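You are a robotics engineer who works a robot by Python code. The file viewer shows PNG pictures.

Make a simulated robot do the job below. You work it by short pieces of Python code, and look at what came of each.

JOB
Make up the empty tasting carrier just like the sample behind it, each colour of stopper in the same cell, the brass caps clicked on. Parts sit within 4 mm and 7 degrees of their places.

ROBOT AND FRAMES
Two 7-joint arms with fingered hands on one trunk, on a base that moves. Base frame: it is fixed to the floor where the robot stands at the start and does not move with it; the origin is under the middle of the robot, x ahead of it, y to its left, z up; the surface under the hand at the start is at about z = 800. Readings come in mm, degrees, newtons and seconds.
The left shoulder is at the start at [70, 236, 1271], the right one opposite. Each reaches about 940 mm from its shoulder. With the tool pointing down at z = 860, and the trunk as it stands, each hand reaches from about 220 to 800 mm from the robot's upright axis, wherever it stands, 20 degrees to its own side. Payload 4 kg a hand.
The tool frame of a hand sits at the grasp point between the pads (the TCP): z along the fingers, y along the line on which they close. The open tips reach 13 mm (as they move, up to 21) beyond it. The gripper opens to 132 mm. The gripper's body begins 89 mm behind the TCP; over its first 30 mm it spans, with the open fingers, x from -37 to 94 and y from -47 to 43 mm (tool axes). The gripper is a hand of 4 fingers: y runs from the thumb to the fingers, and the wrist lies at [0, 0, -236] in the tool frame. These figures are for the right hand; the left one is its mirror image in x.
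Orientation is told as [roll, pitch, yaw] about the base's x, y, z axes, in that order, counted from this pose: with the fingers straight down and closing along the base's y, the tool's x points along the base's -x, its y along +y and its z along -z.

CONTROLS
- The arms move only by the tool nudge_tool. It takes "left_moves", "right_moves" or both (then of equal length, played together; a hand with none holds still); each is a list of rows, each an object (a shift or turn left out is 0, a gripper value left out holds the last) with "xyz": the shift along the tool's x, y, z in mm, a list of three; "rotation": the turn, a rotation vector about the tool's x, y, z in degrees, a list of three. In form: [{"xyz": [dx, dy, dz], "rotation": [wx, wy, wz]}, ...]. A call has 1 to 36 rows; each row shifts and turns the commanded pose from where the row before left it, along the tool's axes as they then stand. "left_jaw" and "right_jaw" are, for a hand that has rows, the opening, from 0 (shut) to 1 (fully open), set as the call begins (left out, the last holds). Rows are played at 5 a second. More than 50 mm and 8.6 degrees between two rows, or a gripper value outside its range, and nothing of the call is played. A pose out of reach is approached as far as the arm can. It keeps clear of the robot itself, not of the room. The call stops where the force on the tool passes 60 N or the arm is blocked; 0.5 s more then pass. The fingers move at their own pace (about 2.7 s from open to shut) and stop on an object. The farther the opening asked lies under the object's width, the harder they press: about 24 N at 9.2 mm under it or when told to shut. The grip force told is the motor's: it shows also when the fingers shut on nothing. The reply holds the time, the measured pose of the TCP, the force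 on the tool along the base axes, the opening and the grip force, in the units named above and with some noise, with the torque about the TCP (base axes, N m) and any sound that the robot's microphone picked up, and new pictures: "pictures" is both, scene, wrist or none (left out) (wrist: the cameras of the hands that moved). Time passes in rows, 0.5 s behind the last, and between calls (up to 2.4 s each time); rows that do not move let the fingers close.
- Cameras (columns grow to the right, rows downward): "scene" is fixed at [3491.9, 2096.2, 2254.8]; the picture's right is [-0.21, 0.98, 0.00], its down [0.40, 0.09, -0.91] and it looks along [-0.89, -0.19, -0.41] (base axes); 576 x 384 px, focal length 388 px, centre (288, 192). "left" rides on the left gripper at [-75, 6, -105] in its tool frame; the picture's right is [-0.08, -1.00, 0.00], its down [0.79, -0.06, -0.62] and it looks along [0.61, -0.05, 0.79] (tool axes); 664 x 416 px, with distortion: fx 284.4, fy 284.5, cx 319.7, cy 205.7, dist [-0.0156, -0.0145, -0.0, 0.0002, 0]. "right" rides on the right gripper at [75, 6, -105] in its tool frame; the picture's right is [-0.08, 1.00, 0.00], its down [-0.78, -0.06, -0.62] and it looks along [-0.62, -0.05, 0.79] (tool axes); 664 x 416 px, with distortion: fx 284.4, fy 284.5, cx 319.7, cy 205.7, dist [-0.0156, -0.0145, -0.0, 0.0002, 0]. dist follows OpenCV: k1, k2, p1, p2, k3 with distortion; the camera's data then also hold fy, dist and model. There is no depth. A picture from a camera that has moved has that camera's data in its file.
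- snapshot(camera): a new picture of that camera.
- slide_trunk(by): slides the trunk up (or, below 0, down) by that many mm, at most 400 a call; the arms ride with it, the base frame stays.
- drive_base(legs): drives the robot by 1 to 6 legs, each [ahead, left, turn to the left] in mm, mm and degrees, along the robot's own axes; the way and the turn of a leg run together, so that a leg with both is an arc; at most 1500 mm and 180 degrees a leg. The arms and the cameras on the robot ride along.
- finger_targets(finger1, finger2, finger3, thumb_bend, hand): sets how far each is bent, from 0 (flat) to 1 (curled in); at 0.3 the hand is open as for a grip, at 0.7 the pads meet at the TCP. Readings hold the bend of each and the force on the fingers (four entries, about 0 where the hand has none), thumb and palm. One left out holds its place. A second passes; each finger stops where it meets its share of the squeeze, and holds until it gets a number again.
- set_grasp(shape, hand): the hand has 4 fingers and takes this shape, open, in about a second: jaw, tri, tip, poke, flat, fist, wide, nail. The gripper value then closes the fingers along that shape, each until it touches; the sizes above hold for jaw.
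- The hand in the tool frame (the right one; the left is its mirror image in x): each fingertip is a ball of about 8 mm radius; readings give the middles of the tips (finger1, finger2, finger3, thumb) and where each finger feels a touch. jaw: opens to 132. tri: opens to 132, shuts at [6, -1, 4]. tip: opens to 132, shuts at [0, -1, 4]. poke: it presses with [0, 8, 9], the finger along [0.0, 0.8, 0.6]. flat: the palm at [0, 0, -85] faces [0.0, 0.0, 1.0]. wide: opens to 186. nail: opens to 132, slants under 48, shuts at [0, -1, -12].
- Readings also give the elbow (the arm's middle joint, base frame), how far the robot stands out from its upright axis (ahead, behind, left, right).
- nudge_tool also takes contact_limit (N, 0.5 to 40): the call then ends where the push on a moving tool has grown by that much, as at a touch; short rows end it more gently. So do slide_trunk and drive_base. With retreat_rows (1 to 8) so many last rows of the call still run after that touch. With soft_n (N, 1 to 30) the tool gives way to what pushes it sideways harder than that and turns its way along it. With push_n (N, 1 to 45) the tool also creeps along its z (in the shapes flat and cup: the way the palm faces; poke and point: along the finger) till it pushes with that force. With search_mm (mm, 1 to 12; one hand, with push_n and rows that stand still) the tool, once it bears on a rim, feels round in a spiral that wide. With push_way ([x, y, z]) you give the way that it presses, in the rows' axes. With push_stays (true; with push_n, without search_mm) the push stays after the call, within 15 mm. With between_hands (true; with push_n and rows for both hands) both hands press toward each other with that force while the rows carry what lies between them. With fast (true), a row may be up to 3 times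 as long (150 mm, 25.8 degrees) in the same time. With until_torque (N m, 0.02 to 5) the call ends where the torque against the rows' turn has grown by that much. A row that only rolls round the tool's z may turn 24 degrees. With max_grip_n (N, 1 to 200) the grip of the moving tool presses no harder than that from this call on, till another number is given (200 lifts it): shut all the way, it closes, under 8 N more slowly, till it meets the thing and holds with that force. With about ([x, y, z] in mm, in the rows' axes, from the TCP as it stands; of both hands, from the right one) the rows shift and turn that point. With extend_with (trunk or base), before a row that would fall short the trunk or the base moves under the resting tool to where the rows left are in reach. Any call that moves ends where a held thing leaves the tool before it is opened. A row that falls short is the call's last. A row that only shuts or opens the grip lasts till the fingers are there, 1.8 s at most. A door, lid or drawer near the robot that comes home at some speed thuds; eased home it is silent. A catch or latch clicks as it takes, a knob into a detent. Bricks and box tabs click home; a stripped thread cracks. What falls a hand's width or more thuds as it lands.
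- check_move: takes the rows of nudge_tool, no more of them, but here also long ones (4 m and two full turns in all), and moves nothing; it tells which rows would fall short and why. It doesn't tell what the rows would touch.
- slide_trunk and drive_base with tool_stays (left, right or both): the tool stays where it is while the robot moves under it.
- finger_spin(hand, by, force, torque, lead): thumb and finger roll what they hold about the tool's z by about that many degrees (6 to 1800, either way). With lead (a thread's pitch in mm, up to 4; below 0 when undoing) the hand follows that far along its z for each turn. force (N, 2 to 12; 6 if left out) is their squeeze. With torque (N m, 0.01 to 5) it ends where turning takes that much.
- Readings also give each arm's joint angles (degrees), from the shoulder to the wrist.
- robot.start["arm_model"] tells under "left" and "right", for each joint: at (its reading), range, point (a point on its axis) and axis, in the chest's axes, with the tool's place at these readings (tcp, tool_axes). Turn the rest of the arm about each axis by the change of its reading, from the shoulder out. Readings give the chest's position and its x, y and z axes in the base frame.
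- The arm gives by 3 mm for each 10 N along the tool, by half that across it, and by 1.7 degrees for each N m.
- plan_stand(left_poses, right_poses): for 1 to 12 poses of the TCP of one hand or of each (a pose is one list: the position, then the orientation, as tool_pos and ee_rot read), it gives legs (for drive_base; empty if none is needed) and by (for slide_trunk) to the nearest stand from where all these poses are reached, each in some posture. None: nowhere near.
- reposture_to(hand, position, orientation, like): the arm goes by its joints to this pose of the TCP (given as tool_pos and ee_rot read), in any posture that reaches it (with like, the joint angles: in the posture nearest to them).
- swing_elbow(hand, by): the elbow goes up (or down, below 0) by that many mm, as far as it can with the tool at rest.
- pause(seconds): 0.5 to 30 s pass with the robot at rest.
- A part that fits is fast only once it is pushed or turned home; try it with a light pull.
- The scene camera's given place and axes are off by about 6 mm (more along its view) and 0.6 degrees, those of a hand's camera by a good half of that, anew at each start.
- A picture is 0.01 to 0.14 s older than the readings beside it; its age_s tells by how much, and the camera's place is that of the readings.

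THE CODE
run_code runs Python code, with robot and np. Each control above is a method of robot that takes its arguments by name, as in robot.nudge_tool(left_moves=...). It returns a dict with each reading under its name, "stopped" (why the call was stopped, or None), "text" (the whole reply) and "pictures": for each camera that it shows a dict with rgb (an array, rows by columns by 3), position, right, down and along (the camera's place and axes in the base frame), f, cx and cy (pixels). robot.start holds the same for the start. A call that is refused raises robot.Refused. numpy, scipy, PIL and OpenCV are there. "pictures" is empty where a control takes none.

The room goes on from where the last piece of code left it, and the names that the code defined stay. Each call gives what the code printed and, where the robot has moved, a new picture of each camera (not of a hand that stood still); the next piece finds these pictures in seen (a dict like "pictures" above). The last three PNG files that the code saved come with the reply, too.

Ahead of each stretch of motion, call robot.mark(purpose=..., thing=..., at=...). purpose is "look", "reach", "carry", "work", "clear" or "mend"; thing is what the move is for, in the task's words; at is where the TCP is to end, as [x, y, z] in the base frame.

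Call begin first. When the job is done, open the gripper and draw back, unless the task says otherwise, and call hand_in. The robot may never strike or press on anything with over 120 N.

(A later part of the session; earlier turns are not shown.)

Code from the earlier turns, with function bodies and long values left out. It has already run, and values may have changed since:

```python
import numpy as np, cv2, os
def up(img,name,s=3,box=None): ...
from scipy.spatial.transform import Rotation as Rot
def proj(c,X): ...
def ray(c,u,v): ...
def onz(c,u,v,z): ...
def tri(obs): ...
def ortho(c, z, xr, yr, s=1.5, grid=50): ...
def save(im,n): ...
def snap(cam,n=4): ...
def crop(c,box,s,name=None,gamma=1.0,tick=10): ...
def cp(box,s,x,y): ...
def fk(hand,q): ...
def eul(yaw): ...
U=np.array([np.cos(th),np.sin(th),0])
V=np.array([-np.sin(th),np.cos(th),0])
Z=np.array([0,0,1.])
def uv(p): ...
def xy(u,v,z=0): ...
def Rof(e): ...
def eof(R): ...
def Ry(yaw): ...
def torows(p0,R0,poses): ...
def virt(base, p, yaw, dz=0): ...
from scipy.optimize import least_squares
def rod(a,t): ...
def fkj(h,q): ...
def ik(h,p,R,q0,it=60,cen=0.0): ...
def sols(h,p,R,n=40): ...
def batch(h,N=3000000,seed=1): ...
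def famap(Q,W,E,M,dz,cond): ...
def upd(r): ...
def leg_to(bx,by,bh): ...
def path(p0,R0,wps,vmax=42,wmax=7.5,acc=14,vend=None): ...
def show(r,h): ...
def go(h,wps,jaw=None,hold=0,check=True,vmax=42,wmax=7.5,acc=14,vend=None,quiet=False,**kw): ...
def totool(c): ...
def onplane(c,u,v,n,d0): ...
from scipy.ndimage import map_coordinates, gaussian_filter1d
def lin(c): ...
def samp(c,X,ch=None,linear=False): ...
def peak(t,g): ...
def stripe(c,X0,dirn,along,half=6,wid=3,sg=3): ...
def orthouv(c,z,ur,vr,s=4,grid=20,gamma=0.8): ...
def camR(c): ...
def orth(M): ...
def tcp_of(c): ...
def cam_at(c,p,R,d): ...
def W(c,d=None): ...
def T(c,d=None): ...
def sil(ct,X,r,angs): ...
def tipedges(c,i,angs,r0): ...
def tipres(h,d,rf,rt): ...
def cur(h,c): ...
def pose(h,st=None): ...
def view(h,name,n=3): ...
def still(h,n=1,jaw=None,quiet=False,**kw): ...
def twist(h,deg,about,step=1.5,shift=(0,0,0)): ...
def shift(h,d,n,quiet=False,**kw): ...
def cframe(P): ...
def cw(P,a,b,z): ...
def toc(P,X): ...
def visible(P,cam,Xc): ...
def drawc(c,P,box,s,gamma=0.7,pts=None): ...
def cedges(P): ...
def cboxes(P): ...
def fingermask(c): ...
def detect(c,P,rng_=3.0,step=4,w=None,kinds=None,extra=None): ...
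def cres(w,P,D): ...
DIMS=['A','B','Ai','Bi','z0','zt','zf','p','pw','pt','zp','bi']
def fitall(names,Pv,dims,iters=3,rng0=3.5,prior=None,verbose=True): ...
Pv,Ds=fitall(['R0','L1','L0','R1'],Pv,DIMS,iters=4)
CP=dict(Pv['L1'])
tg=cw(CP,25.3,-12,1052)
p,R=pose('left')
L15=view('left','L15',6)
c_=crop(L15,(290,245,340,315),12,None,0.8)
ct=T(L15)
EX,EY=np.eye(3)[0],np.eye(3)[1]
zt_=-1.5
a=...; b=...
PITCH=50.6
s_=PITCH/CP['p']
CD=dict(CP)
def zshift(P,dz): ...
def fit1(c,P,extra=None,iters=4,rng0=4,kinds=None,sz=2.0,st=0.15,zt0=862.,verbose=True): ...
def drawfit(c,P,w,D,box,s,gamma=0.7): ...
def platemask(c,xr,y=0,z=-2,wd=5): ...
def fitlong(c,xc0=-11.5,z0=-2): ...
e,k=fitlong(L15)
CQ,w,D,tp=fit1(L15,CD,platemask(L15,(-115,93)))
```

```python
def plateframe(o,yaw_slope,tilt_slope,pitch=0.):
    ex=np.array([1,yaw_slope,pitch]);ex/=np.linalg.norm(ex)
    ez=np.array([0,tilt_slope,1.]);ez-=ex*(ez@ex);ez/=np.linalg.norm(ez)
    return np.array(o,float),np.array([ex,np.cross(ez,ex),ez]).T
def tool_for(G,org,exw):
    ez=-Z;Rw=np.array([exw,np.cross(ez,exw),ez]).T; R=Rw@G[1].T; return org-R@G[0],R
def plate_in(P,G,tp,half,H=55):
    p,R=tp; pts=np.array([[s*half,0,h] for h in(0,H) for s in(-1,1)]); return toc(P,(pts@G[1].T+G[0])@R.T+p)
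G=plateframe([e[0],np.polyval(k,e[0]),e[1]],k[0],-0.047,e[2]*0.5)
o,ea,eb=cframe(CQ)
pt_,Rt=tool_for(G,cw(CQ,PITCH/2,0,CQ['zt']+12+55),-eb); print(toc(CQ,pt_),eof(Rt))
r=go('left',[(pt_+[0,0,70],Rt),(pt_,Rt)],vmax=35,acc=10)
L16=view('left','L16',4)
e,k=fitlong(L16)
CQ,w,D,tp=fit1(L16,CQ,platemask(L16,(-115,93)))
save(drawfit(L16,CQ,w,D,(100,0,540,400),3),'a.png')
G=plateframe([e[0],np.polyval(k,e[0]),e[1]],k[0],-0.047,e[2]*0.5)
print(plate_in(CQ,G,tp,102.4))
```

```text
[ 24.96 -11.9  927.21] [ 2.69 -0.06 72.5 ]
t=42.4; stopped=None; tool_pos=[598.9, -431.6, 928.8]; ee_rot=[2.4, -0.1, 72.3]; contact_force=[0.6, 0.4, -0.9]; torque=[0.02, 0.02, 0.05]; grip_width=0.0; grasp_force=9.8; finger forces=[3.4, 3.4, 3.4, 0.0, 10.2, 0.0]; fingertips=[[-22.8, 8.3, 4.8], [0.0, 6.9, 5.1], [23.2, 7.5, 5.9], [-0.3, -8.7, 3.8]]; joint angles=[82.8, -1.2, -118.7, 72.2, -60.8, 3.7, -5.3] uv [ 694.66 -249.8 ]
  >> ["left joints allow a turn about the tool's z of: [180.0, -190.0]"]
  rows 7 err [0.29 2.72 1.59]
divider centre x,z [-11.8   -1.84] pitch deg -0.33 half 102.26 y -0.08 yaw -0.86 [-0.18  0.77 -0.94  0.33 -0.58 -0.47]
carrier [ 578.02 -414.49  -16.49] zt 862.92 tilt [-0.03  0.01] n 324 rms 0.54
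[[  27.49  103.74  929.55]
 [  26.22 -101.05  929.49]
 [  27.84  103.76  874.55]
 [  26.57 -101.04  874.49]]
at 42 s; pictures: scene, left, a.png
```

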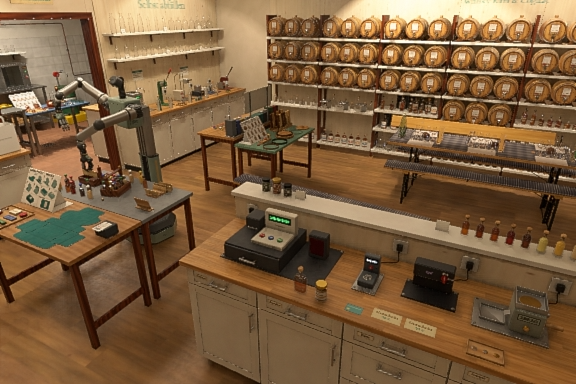

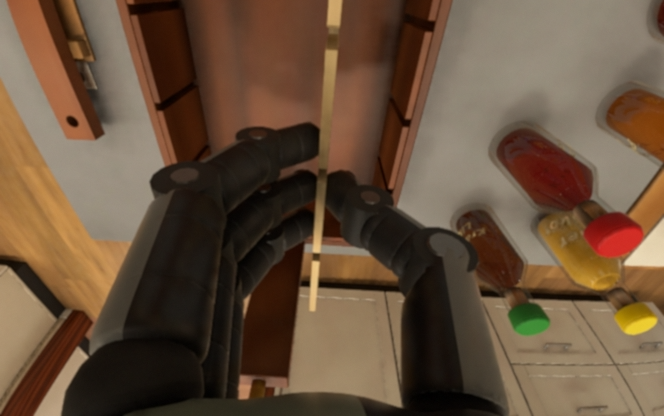

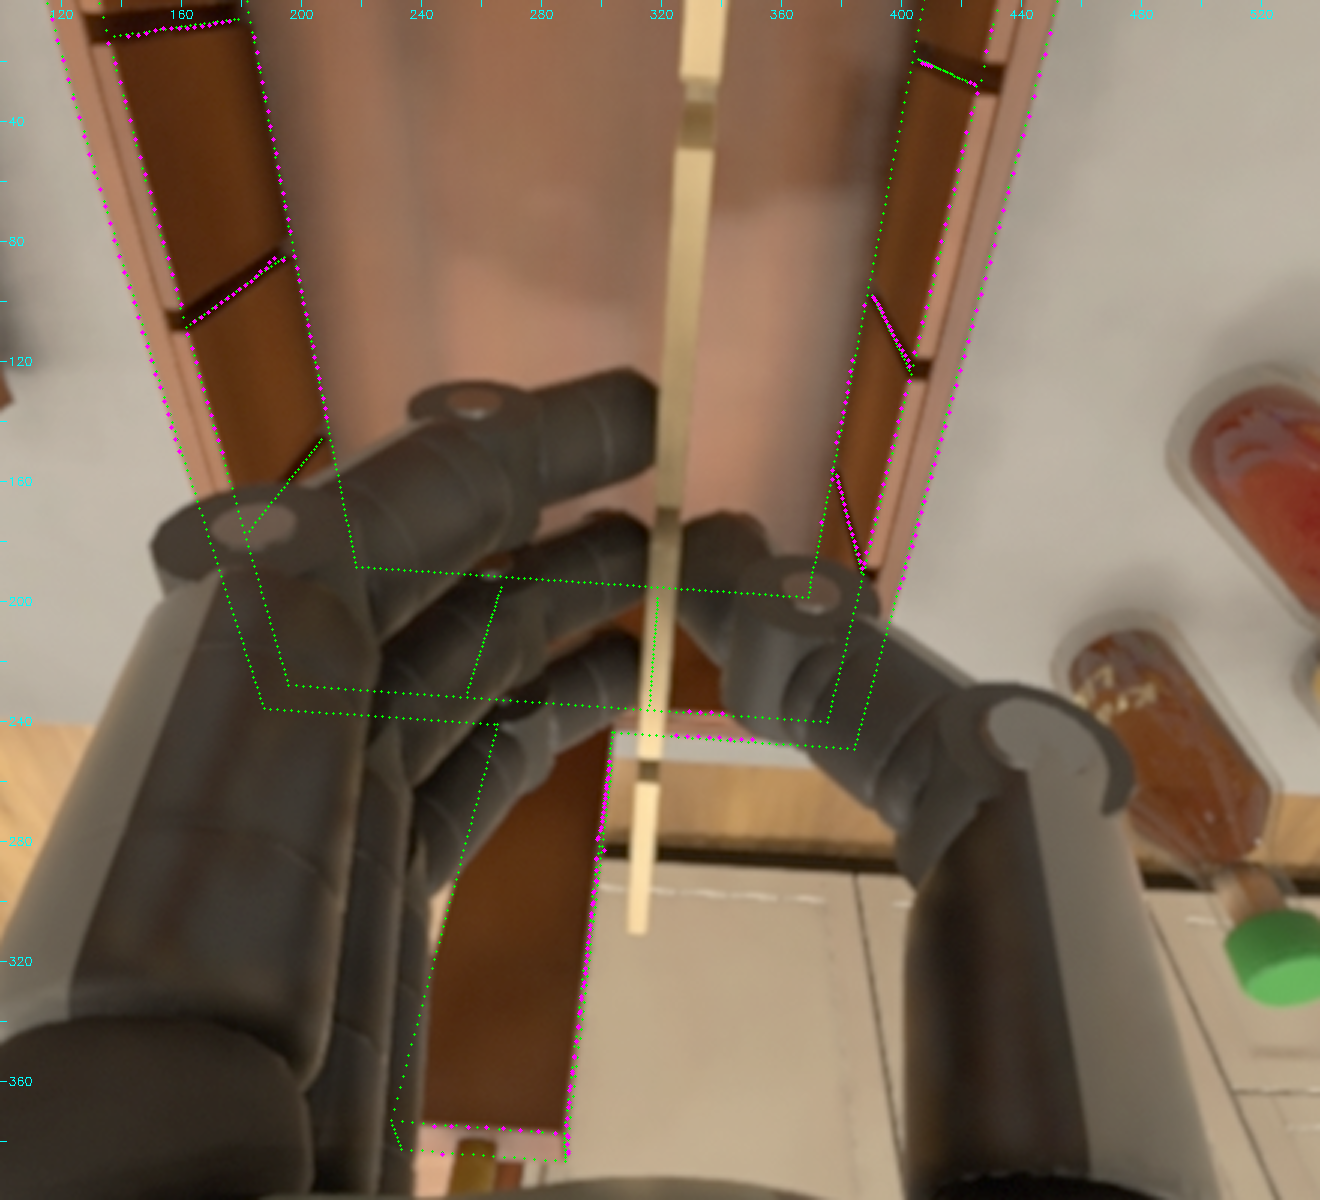

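```python
_ced0=cedges
def cedges(P):
    E=[x for x in _ced0(P) if x[0]!='gro']; p,g,Ai,Bi,zf,zt=[P[k] for k in('p','g','Ai','Bi','zf','zt')]
    for s in(1,-1):
        for q in(1,-1):
            for t in(1,-1): E.append(('gre',(t*p/2+q*g/2,s*Bi,zf+8),(t*p/2+q*g/2,s*Bi,zt-2),(q,0,0)))
            for k in(-1,0,1): E.append(('gre',(s*Ai,k*p+q*g/2,zf+8),(s*Ai,k*p+q*g/2,zt-2),(0,q,0)))
    return E
def detect(c,P,rng_=3.0,step=4,w=None,kinds=None,extra=None):
    w=w or W(c); out=[]
    if 'fm' not in c: c['fm']=fingermask(c)
    m=c['fm'] if extra is None else (c['fm']|extra)
    img=c['rgb'].astype(float); t=np.arange(-rng_-2,rng_+2.01,0.25)
    for ei,E in enumerate(cedges(P)):
        kind,a,b=E[:3]
        if kinds and kind not in kinds: continue
        a=np.array(a);b=np.array(b);L=np.linalg.norm(b-a); n=max(2,int(L/step)); ss=(np.arange(n)+.5)/n
        Xc=a+(b-a)*ss[:,None]; v=visible(P,w,Xc)
        for s_,X in zip(ss[v],Xc[v]):
            q=proj(w,cw(P,*X)); q2=proj(w,cw(P,*(X+(b-a)/L)))
            if not(5<q[0]<658 and 5<q[1]<410) or m[int(q[1]),int(q[0])]: continue
            d=q2-q
            if np.linalg.norm(d)<0.12: continue
            d/=np.linalg.norm(d); nn=np.array([-d[1],d[0]])
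            if kind=='gre' and (proj(w,cw(P,*(X+E[3])))-q)@nn<0: nn=-nn
            Gd=q+t[:,None,None]*nn+np.array([-1,0,1])[None,:,None]*d
            pr=np.stack([map_coordinates(img[...,k],[Gd[...,1],Gd[...,0]],order=1,mode='nearest').mean(1) for k in range(3)],1)
            if kind=='gre': g=gaussian_filter1d(pr[:,0],3,order=1)*4
            else: g=np.linalg.norm(gaussian_filter1d(pr,3,order=1,axis=0),axis=1)*4
            k=peak(t[8:-8],g[8:-8]); st=g[8:-8].max()
            if abs(k)>=rng_-0.2 or st<(5 if kind=='gre' else 12): continue
            out.append((ei,s_,q+k*nn,nn,st,kind))
    return out
def drawfit(c,P,w,D,box,s,gamma=0.7):
    im=crop(c,box,s,None,gamma,20)
    for E in cedges(P):
        kind,a,b=E[:3]
        Xc=np.linspace(a,b,int(np.linalg.norm(np.subtract(a,b))/2)+2); v=visible(P,w,Xc)
        for q in proj(w,cw(P,*Xc[v].T)): cv2.circle(im,tuple(((q-box[:2]+.5)*s).astype(int).tolist()),1,(0,255,0),-1)
    for d in D: cv2.circle(im,tuple(((d[2]-box[:2]+.5)*s).astype(int).tolist()),2,(255,0,255),-1)
    return im
L15['fm']=fingermask(L15)|platemask(L15,(-115,93));L16['fm']=fingermask(L16)|platemask(L16,(-115,93))
CQ['g']=5.5
Pv={n:dict(CQ) for n in['L16','L15','R0','L1','R1']}
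Pv['L15'].update(x=578.06,y=-415.3);Pv['R0'].update(x=580.5,y=-415.3,yaw=-16.35);Pv['L1'].update(x=577,y=-412.5);Pv['R1'].update(x=577,y=-416.5,yaw=-16.2)
Pv,Ds=fitall(['L16','L15','R0','L1','R1'],Pv,DIMS+['g'],iters=4,prior={'p':(PITCH,0.002)})
CD=dict(Pv['L16'])
CQ,w,D,tp=fit1(L16,CD,zt0=CD['zt'])
save(drawfit(L16,CQ,w,D,(100,0,540,400),3),'a.png')
for ee,kk in [fitlong(L15),fitlong(L16)]:
    G=plateframe([ee[0],np.polyval(kk,ee[0]),ee[1]],kk[0],-0.047,ee[2]*0.5); print(plate_in(CQ,G,tp,102.4))
```

```text
{'A': 83.69, 'B': 108.9, 'Ai': 73.95, 'Bi': 99.24, 'z0': 797.4, 'zt': 862.51, 'zf': 805.1, 'p': 50.6, 'pw': 15.74, 'pt': 13.07, 'zp': 968.64, 'bi': 103.85, 'g': 4.88}
L16 281 [ 578.75 -413.    -16.59   -0.61    0.07   -0.09] rms 0.36
L15 278 [ 578.53 -415.08  -16.52   -0.59    0.02   -0.08] rms 0.39
R0 661 [ 581.17 -413.51  -16.42    0.16    0.33   -0.06] rms 0.5
L1 591 [ 577.03 -413.01  -16.5     0.26   -0.17   -0.26] rms 0.55
R1 202 [ 578.18 -415.36  -16.23    0.36    0.15   -0.1 ] rms 0.41
carrier [ 578.73 -412.97  -16.58] zt 863.14 tilt [ 0.07 -0.09] n 383 rms 0.36
divider centre x,z [-11.91  -2.24] pitch deg -0.21 half 102.42 y -0.03 yaw -0.99 [-0.09  0.36 -0.39  0.1  -0.37 -0.15]
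divider centre x,z [-11.8   -1.84] pitch deg -0.33 half 102.26 y -0.08 yaw -0.86 [-0.18  0.77 -0.94  0.33 -0.58 -0.47]
[[  26.94  102.46  930.15]
 [  26.44 -102.33  929.4 ]
 [  27.35  102.67  875.15]
 [  26.85 -102.13  874.4 ]]
[[  27.2   102.36  929.64]
 [  26.25 -102.43  929.11]
 [  27.61  102.5   874.64]
 [  26.66 -102.3   874.11]]
at 42 s; pictures: a.png
```

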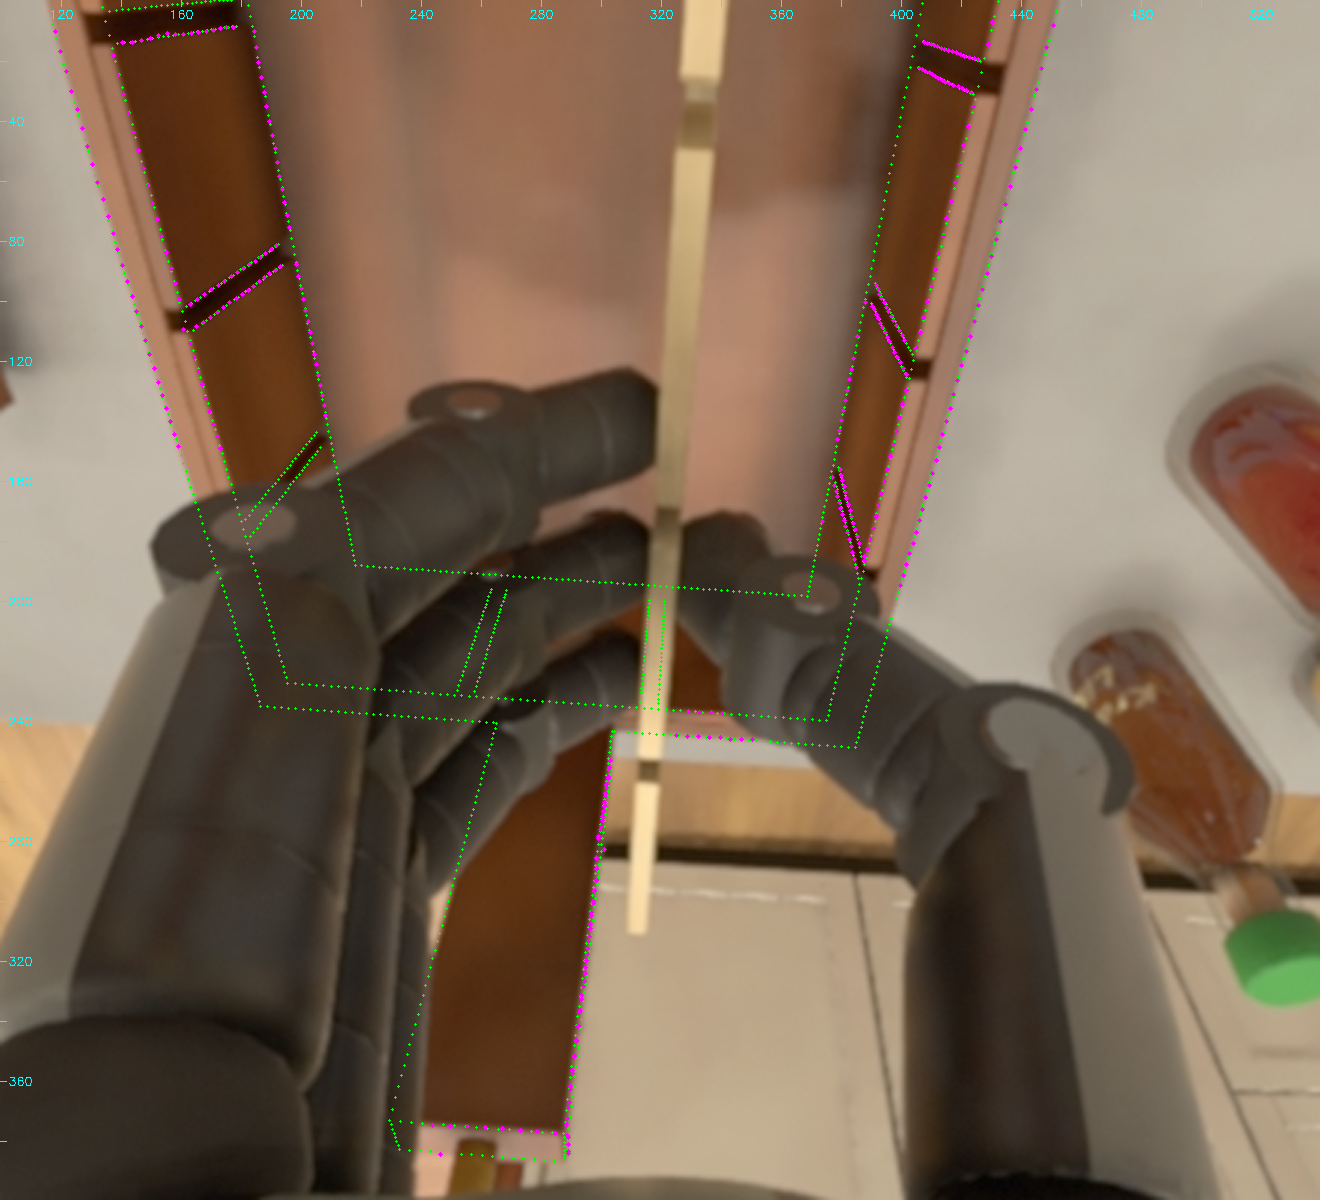

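```python
def relmove(h,tp,pt_,Rt):
    # target given in the frame of the fitted camera -> same relative move from the pose as read
    p,R=pose(h); return p+R@(tp[1].T@(pt_-tp[0])), R@tp[1].T@Rt
G=plateframe([-11.85,-0.05,-2.05],-0.0162,-0.047,-0.002)
o,ea,eb=cframe(CQ)
pt_,Rt=tool_for(G,cw(CQ,PITCH/2,0,CQ['zt']+4+55),-eb)
r=go('left',[relmove('left',tp,pt_,Rt)],vmax=4,acc=3,hold=1,contact_limit=3)
L17=view('left','L17',4);L17['fm']=fingermask(L17)|platemask(L17,(-115,93))
ee,kk=fitlong(L17)
CQ,w,D,tp=fit1(L17,CQ,zt0=CD['zt'])
print(plate_in(CQ,G,tp,102.4))
```

```text
t=43.3; stopped=None; tool_pos=[598.9, -431.1, 920.6]; ee_rot=[2.8, 0.1, 72.3]; contact_force=[0.2, 0.0, -0.8]; torque=[0.0, 0.01, 0.02]; grip_width=0.0; grasp_force=10.1; finger forces=[3.4, 3.4, 3.5, 0.0, 10.2, 0.0]; fingertips=[[-22.8, 8.3, 4.8], [0.0, 6.9, 5.1], [23.2, 7.5, 5.9], [-0.3, -8.7, 3.8]]; joint angles=[81.9, -1.2, -119.0, 71.2, -60.2, 3.9, -6.0] uv [ 694.53 -249.32]
  >> ["left joints allow a turn about the tool's z of: [180.0, -190.0]"]
  rows 4 err [-0.2   0.49  0.39]
divider centre x,z [-11.79  -1.78] pitch deg -0.37 half 102.25 y -0.08 yaw -0.86 [-0.19  0.84 -1.02  0.34 -0.65 -0.5 ]
carrier [ 577.66 -413.62  -16.56] zt 863.88 tilt [ 0.18 -0.08] n 351 rms 0.31
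[[  25.49  102.89  922.8 ]
 [  24.69 -101.91  922.79]
 [  25.29  102.89  867.8 ]
 [  24.5  -101.91  867.79]]
at 43 s; pictures: scene, left
```

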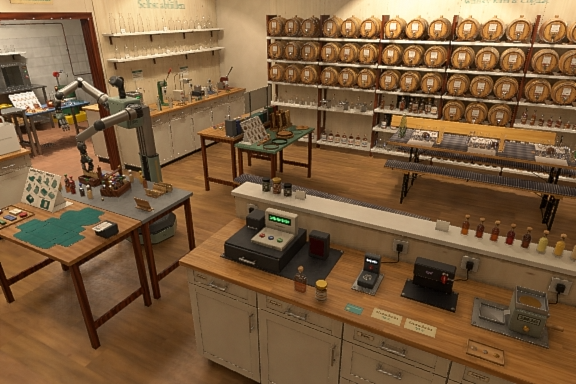

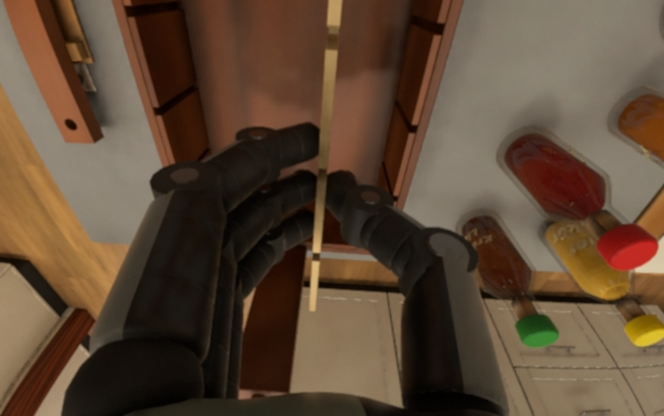

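```python
def seq(h,poses,quiet=False,**kw):
    p0,R0=pose(h); r=upd(robot.nudge_tool(**{h+'_moves':torows(p0,R0,poses)},**kw))
    if not quiet: show(r,h)
    return r
o,ea,eb=cframe(CQ)
pt_,Rt=relmove('left',tp,*tool_for(G,cw(CQ,PITCH/2,0,CQ['zt']+4+55),-eb))
r=seq('left',[(pt_-[0,0,d],Rt) for d in [0,1,2,3,4,5,6,7,8,10,12]],contact_limit=3)
L18=view('left','L18',4);L18['fm']=fingermask(L18)|platemask(L18,(-115,93))
ee,kk=fitlong(L18)
CQ,w,D,tp=fit1(L18,CQ,zt0=CD['zt'])
print(plate_in(CQ,G,tp,102.4))
```

```text
t=45.9; stopped=None; tool_pos=[599.3, -432.2, 909.3]; ee_rot=[3.0, 0.1, 72.8]; contact_force=[-0.7, 0.5, -0.9]; torque=[-0.03, 0.02, 0.0]; grip_width=0.0; grasp_force=10.6; finger forces=[4.1, 3.2, 3.1, 0.0, 10.3, 0.0]; fingertips=[[-22.5, 7.6, 5.6], [0.0, 6.9, 5.1], [23.2, 7.5, 5.9], [-0.3, -8.7, 3.8]]; joint angles=[80.5, -1.9, -119.6, 69.0, -59.5, 3.9, -6.5] uv [ 695.21 -250.27]
  >> ["left joints allow a turn about the tool's z of: [180.0, -200.0]"]
divider centre x,z [-11.64  -2.08] pitch deg -0.03 half 102.31 y -0.56 yaw -0.69 [-0.08  0.39 -0.58  0.27 -0.06 -0.38]
carrier [ 578.28 -413.71  -16.57] zt 862.23 tilt [ 0.09 -0.05] n 348 rms 0.32
[[  25.19  102.53  908.84]
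 [  26.21 -102.27  908.63]
 [  24.92  102.59  853.84]
 [  25.93 -102.21  853.63]]
at 46 s; pictures: scene, left
```

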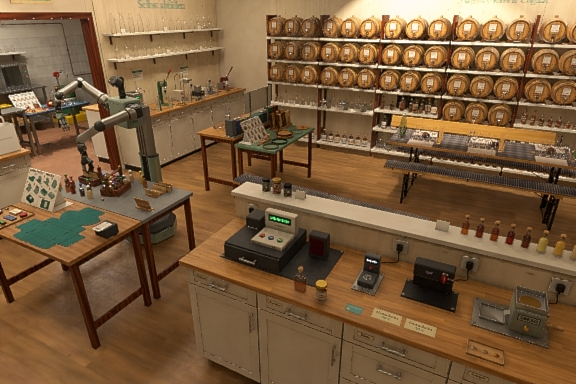

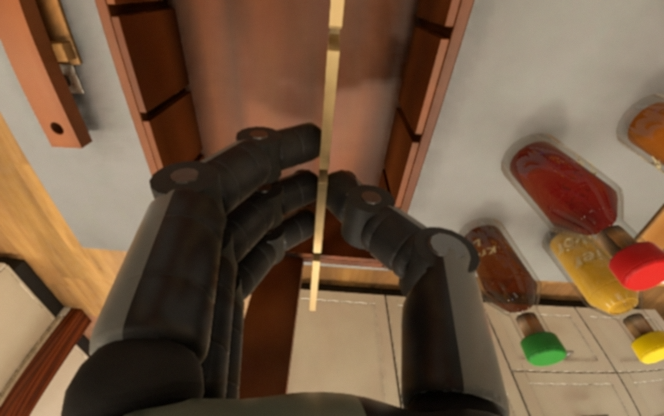

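```python
p,R=pose('left')
r=seq('left',[(p-[0,0,d],R) for d in [3,7,12,17,22,27,32,37,41,44,46,47.5,49,50.5,52,53.5]],contact_limit=3.5)
L19=view('left','L19',4);L19['fm']=fingermask(L19)|platemask(L19,(-115,93))
ee,kk=fitlong(L19)
CQ,w,D,tp=fit1(L19,CQ,zt0=CD['zt'])
G=plateframe([ee[0],np.polyval(kk,ee[0]),ee[1]],kk[0],-0.047,ee[2]*0.5)
print(plate_in(CQ,G,tp,102.4))
crop(L19,(100,0,560,400),3,'a.png',0.7,20)
```

```text
t=49.5; stopped=stopped in row 15 (left hand): the force on the tool changed by as much as was asked; the commanded pose now lies on the row's line, as far along as the tool got; tool_pos=[599.3, -429.8, 859.6]; ee_rot=[3.0, 0.1, 72.7]; contact_force=[-0.6, 0.8, 0.8]; torque=[-0.02, 0.0, -0.01]; grip_width=0.0; grasp_force=9.2; finger forces=[3.6, 3.4, 3.9, 0.0, 9.6, 0.1]; fingertips=[[-22.9, 7.9, 4.6], [0.0, 6.9, 5.1], [23.2, 7.5, 5.9], [-0.7, -10.5, 4.2]]; joint angles=[74.8, -4.8, -122.6, 60.5, -55.9, 4.0, -10.4] uv [ 694.55 -247.96]
  >> ["left joints allow a turn about the tool's z of: [180.0, -260.0]", "stopped in row 15 (left hand): the force on the tool changed by as much as was asked; the commanded pose now lies on the row's line, as far along as the tool got"]
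divider centre x,z [-11.92  -2.18] pitch deg -0.76 half 102.68 y -0.44 yaw -0.82 [-0.16  0.45 -0.1  -0.25 -1.33  0.36]
carrier [ 578.39 -413.09  -16.45] zt 863.02 tilt [ 0.26 -0.05] n 278 rms 0.34
[[  25.6   102.43  860.41]
 [  25.74 -102.37  860.92]
 [  25.3   102.29  805.41]
 [  25.44 -102.51  805.92]]
at 49 s; pictures: scene, left, a.png
```

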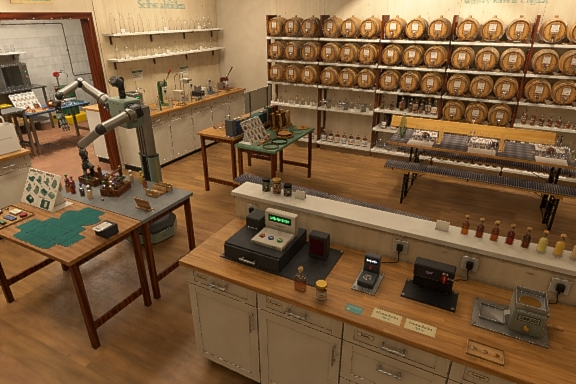

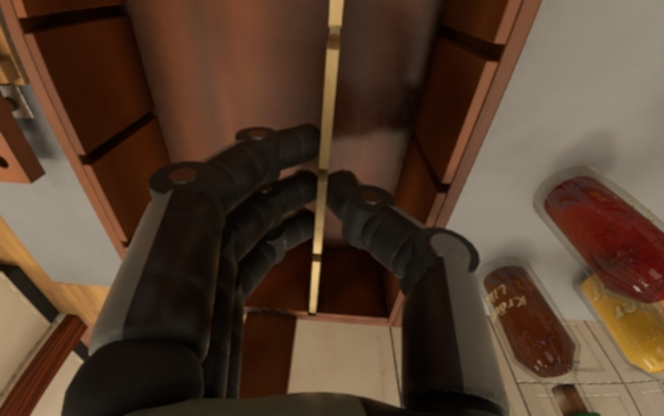

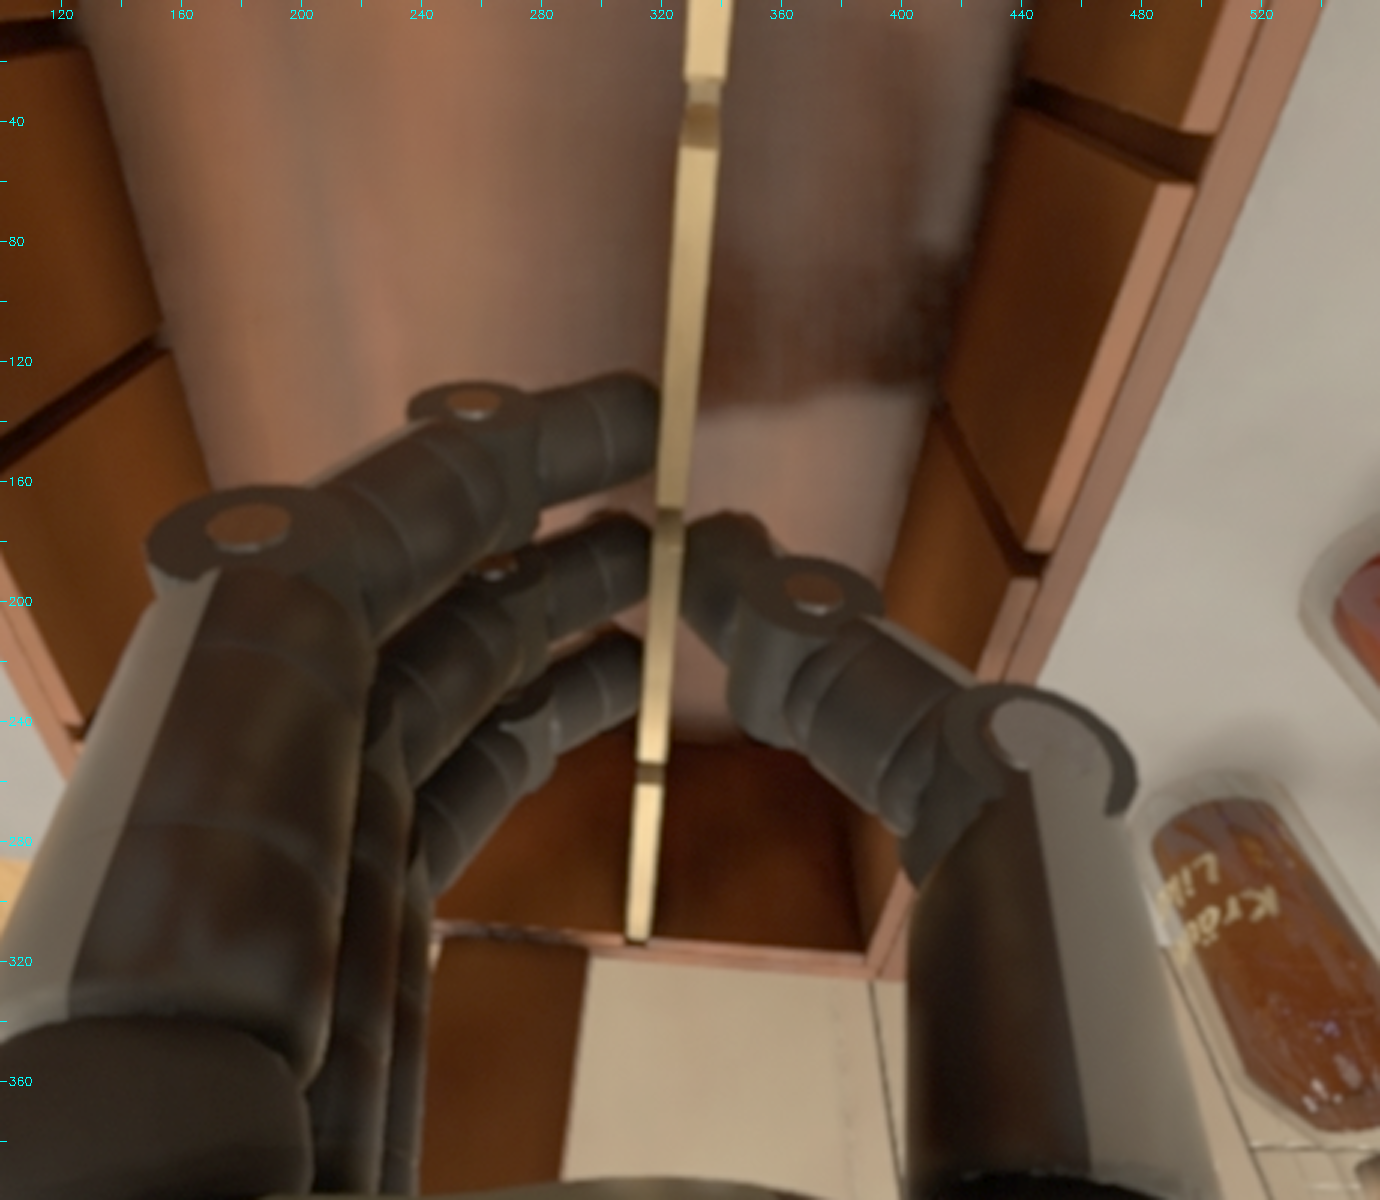

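```python
p,R=pose('left')
robot.mark(purpose='clear',thing='long divider',at=[float(x) for x in p+[0,0,40]])
r=still('left',1,jaw=0.13)
robot.mark(purpose='reach',thing='second long divider',at=[float(x) for x in xy(516,471,857)])
r=go('left',[(p+[0,0,40],R),(p+[0,0,140],Ry(74)),(xy(680,-130,1045),Ry(74)),(xy(650,200,1050),Ry(74)),(xy(560,420,985),Ry(74.5)),(xy(516,470,912),Ry(74.5))],vmax=47,acc=14)
L20=view('left','L20')
save(orthouv(W(L20),859.5,(440,600),(360,570),5),'a.png'); print(uv(pose('left')[0]),pose('left')[0],eof(pose('left')[1]))
```

```text
t=50.8; stopped=None; tool_pos=[600.3, -430.7, 860.3]; ee_rot=[3.0, 0.1, 72.8]; contact_force=[-0.7, -0.1, -0.9]; torque=[0.0, -0.01, 0.03]; grip_width=17.7; grasp_force=0.0; finger forces=[0.0, 0.0, 0.1, 0.1, 0.1, 0.0]; fingertips=[[-22.4, 16.5, 5.7], [-0.5, 17.0, 4.9], [23.2, 17.0, 5.7], [0.2, -17.7, 3.3]]; joint angles=[74.8, -4.9, -122.6, 60.3, -55.9, 4.0, -10.4] uv [ 695.76 -248.55]
  >> ["left joints allow a turn about the tool's z of: [180.0, -260.0]"]
t=56.4; stopped=None; tool_pos=[625.7, 308.5, 909.8]; ee_rot=[-0.2, 0.3, 74.3]; contact_force=[0.4, 0.4, 0.3]; torque=[-0.04, 0.02, -0.03]; grip_width=17.5; grasp_force=0.0; finger forces=[0.0, 0.1, 0.0, 0.0, 0.0, 0.0]; fingertips=[[-23.0, 15.4, 6.6], [-0.2, 17.3, 5.5], [23.2, 17.0, 5.7], [0.2, -17.7, 3.3]]; joint angles=[88.8, 106.1, -132.6, 93.5, -46.1, -1.9, -92.3] uv [516.43 469.02]
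  >> ["left joints allow a turn about the tool's z of: [80.0, -280.0]"]
  rows 23 err [ 0.14 -1.06 -2.2 ]
[517.45 469.39] [626.78 308.58 911.43] [-0.11  0.25 74.33]
at 56 s; pictures: scene, left, a.png
```

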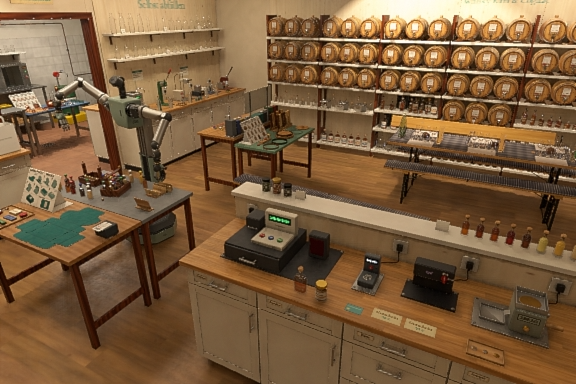

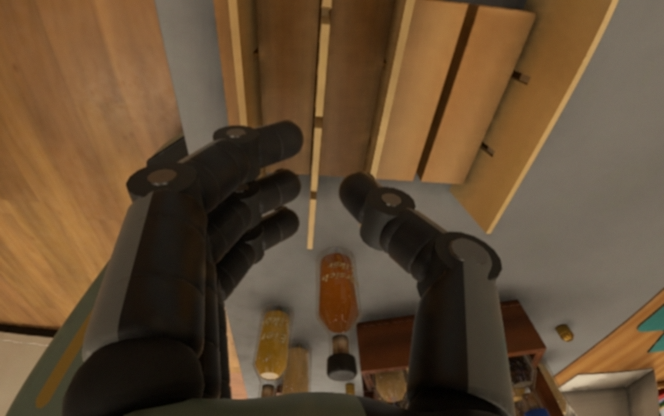

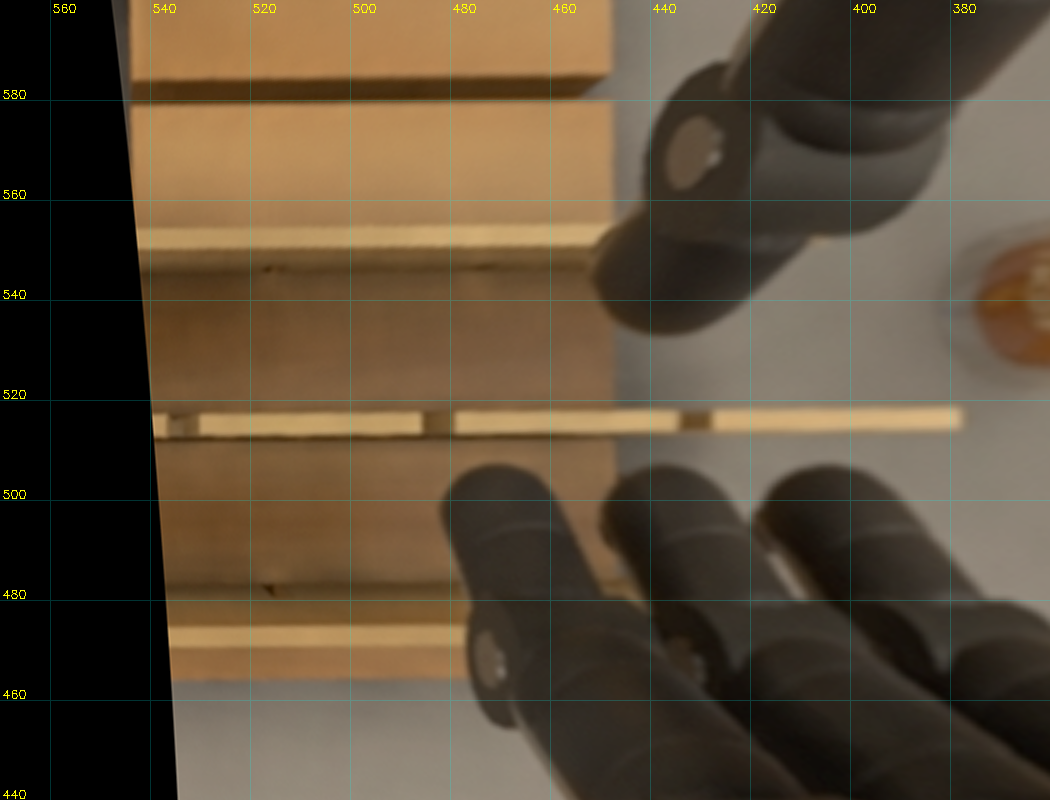

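```python
def rackline(c,u0,zt,vs):
    w=W(c);pts=[]
    for v in vs:
        a,b=stripe(w,xy(u0,v,zt),U,V,7)
        if 3.3<b-a<5.2: pts.append((v,u0+(a+b)/2))
    pts=np.array(pts);return np.polyfit(pts[:,0],pts[:,1],1),len(pts)
k,n=rackline(L20,515.5,860.5,[525,515,505,495,470,455,442,420,405,390]);print(k,n,np.polyval(k,470.3))
yw=74-np.degrees(np.arctan(k[0]));uc=np.polyval(k,470.3)
r=go('left',[(xy(uc,470.3,885),Ry(yw)),(xy(uc,470.3,858),Ry(yw))],jaw=0.1,acc=8,vmax=20,contact_limit=5)
assert not r['stopped']
r=still('left',2,jaw=0.012,max_grip_n=9); print(r.get('left_touch'))
L21=view('left','L21'); print(uv(pose('left')[0]),pose('left')[0],eof(pose('left')[1]))
fitlong(L21)
crop(L21,(160,0,500,340),3,'a.png',0.8,20)
```

```text
[ -0.01 519.65] 10 515.5555230084628
t=58.9; stopped=None; tool_pos=[625.3, 309.9, 857.3]; ee_rot=[-0.3, -0.3, 74.3]; contact_force=[-0.3, -0.7, -0.1]; torque=[-0.02, 0.01, -0.02]; grip_width=14.3; grasp_force=0.1; finger forces=[0.1, 0.1, 0.0, 0.0, 0.0, 0.0]; fingertips=[[-23.5, 15.9, 5.6], [-0.2, 14.6, 4.5], [22.3, 14.9, 4.9], [-0.2, -15.9, 3.0]]; joint angles=[78.1, 94.1, -140.4, 87.8, -27.4, 2.5, -83.7] uv [515.66 470.25]
  >> ["left joints allow a turn about the tool's z of: [90.0, -250.0]"]
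  rows 5 err [ 0.08 -0.08 -0.7 ]
t=60.4; stopped=None; tool_pos=[624.8, 310.3, 857.5]; ee_rot=[-0.3, -0.3, 74.3]; contact_force=[-0.9, 0.5, -1.0]; torque=[-0.01, -0.01, 0.0]; grip_width=1.6; grasp_force=8.8; finger forces=[3.3, 1.5, 3.3, 0.0, 7.8, 0.0]; fingertips=[[-23.8, 6.7, 5.7], [0.2, 7.1, 3.2], [23.5, 7.4, 5.2], [-0.3, -10.5, 3.9]]; joint angles=[78.1, 94.2, -140.4, 87.8, -27.5, 2.4, -83.8] uv [515.07 470.5 ]
  >> ["left joints allow a turn about the tool's z of: [90.0, -250.0]"]
[[-22.2, 0.3, 5.5], [0.8, 1.2, 4.6], [23.0, 1.2, 4.1], [-0.2, -3.6, 3.1]]
[514.32 470.65] [624.13 310.65 856.73] [-0.2  -0.46 74.44]
divider centre x,z [-13.19  -2.8 ] pitch deg -0.76 half 102.72 y -1.31 yaw -0.14 [-0.14  0.37  0.01 -0.3  -1.33  0.44]
at 60 s; pictures: scene, left, a.png
```

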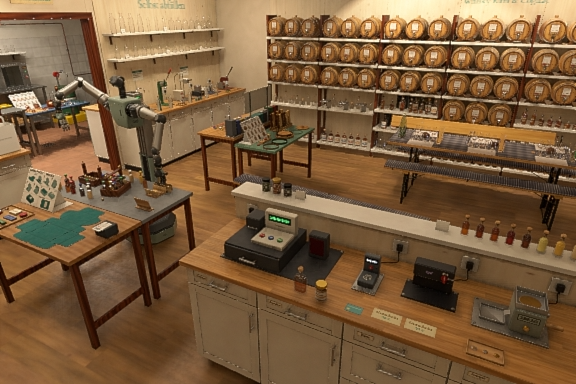

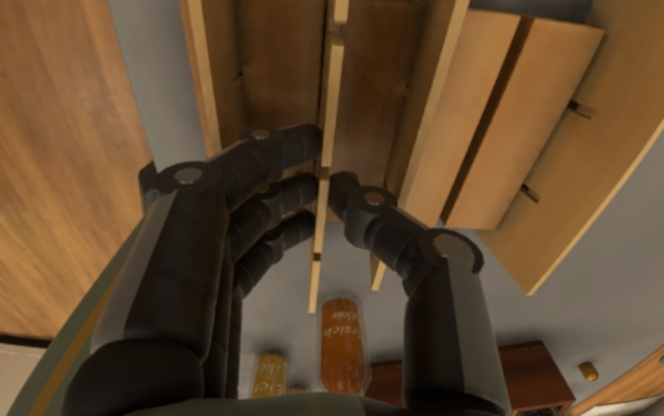

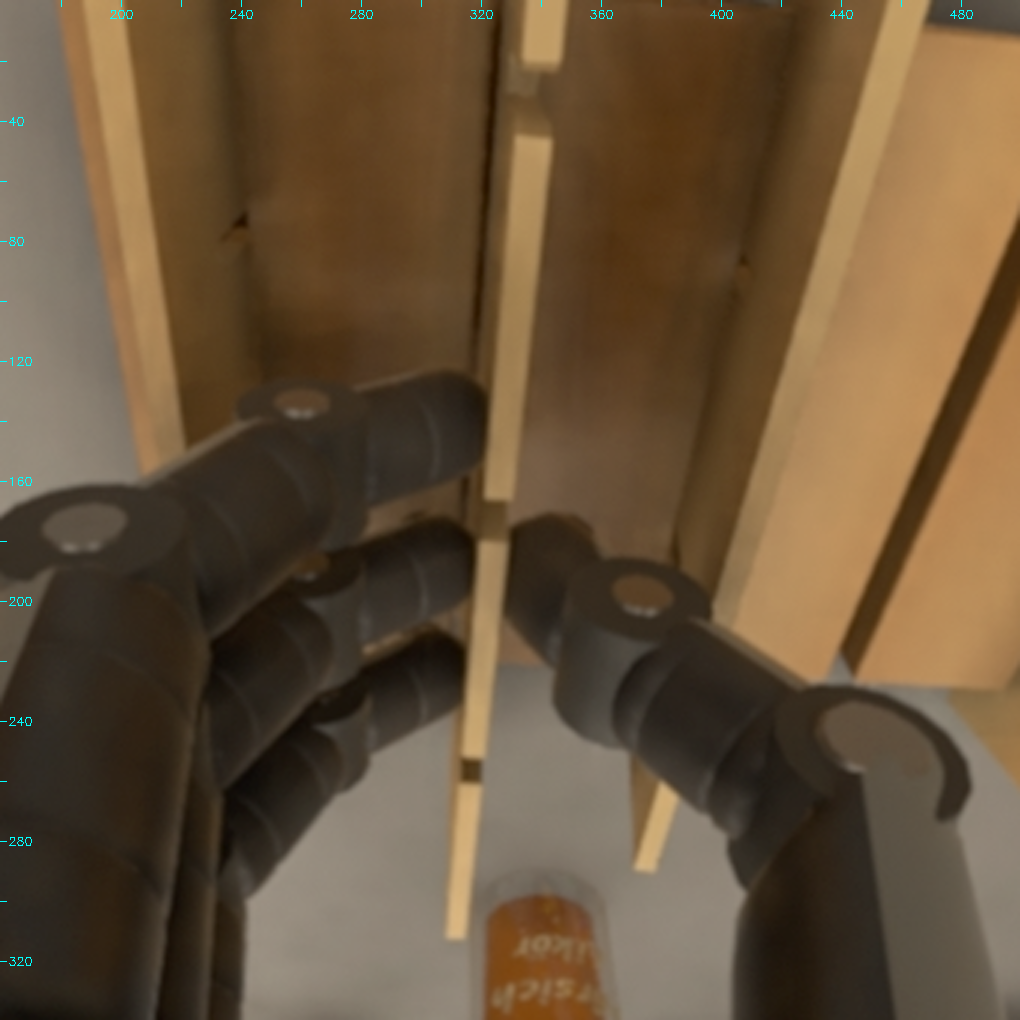

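```python
robot.mark(purpose='carry',thing='second long divider',at=[float(x) for x in cw(CQ,-25.3,-12,859)])
p,R=pose('left'); tg=cw(CQ,-25.3+1.5,-12+2,1056)
r=go('left',[(p+[0,0,30],R),(p+[0,0,85],R),(xy(570,410,1005),Ry(74)),(xy(640,210,1075),Ry(74)),(xy(645,-130,1077),Ry(73.4)),(tg,Ry(73.4))],vmax=45,acc=12)
L22=view('left','L22',5);L22['fm']=fingermask(L22)|platemask(L22,(-115,93))
ee,kk=fitlong(L22,-12.5)
CQ,w,D,tp=fit1(L22,CQ,zt0=CD['zt']); print(toc(CQ,tp[0]),eof(tp[1]))
save(drawfit(L22,CQ,w,D,(200,0,480,340),3.5),'a.png')
a=crop(L22,(310,0,360,70),12,None,0.8);b=crop(L22,(295,150,345,220),12,None,0.8);c_=crop(L22,(290,245,340,315),12,None,0.8)
save(np.hstack([a,b,c_]),'b.png')
```

```text
t=65.6; stopped=None; tool_pos=[554.1, -417.8, 1059.5]; ee_rot=[0.0, 0.3, 73.4]; contact_force=[0.2, -0.2, -0.3]; torque=[0.01, 0.02, 0.01]; grip_width=0.4; grasp_force=9.0; finger forces=[3.3, 1.0, 3.3, 0.1, 7.6, 0.0]; fingertips=[[-22.9, 5.8, 5.1], [-0.3, 7.2, 5.5], [23.0, 6.7, 5.5], [-0.3, -10.5, 3.9]]; joint angles=[96.4, 4.1, -110.1, 96.9, -69.4, 3.8, 12.7] uv [ 647.8  -248.88]
  >> ["left joints allow a turn about the tool's z of: [200.0, -160.0]"]
  rows 23 err [ 1.37 -1.87  3.5 ]
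divider centre x,z [-13.02  -2.48] pitch deg -0.76 half 102.69 y -0.91 yaw 0.07 [-0.15  0.42 -0.06 -0.26 -1.33  0.39]
carrier [ 577.64 -413.97  -16.43] zt 862.2 tilt [ 0.01 -0.  ] n 421 rms 0.4
[ -22.71  -10.52 1057.37] [ 0.03  0.21 73.42]
at 66 s; pictures: scene, left, a.png, b.png
```

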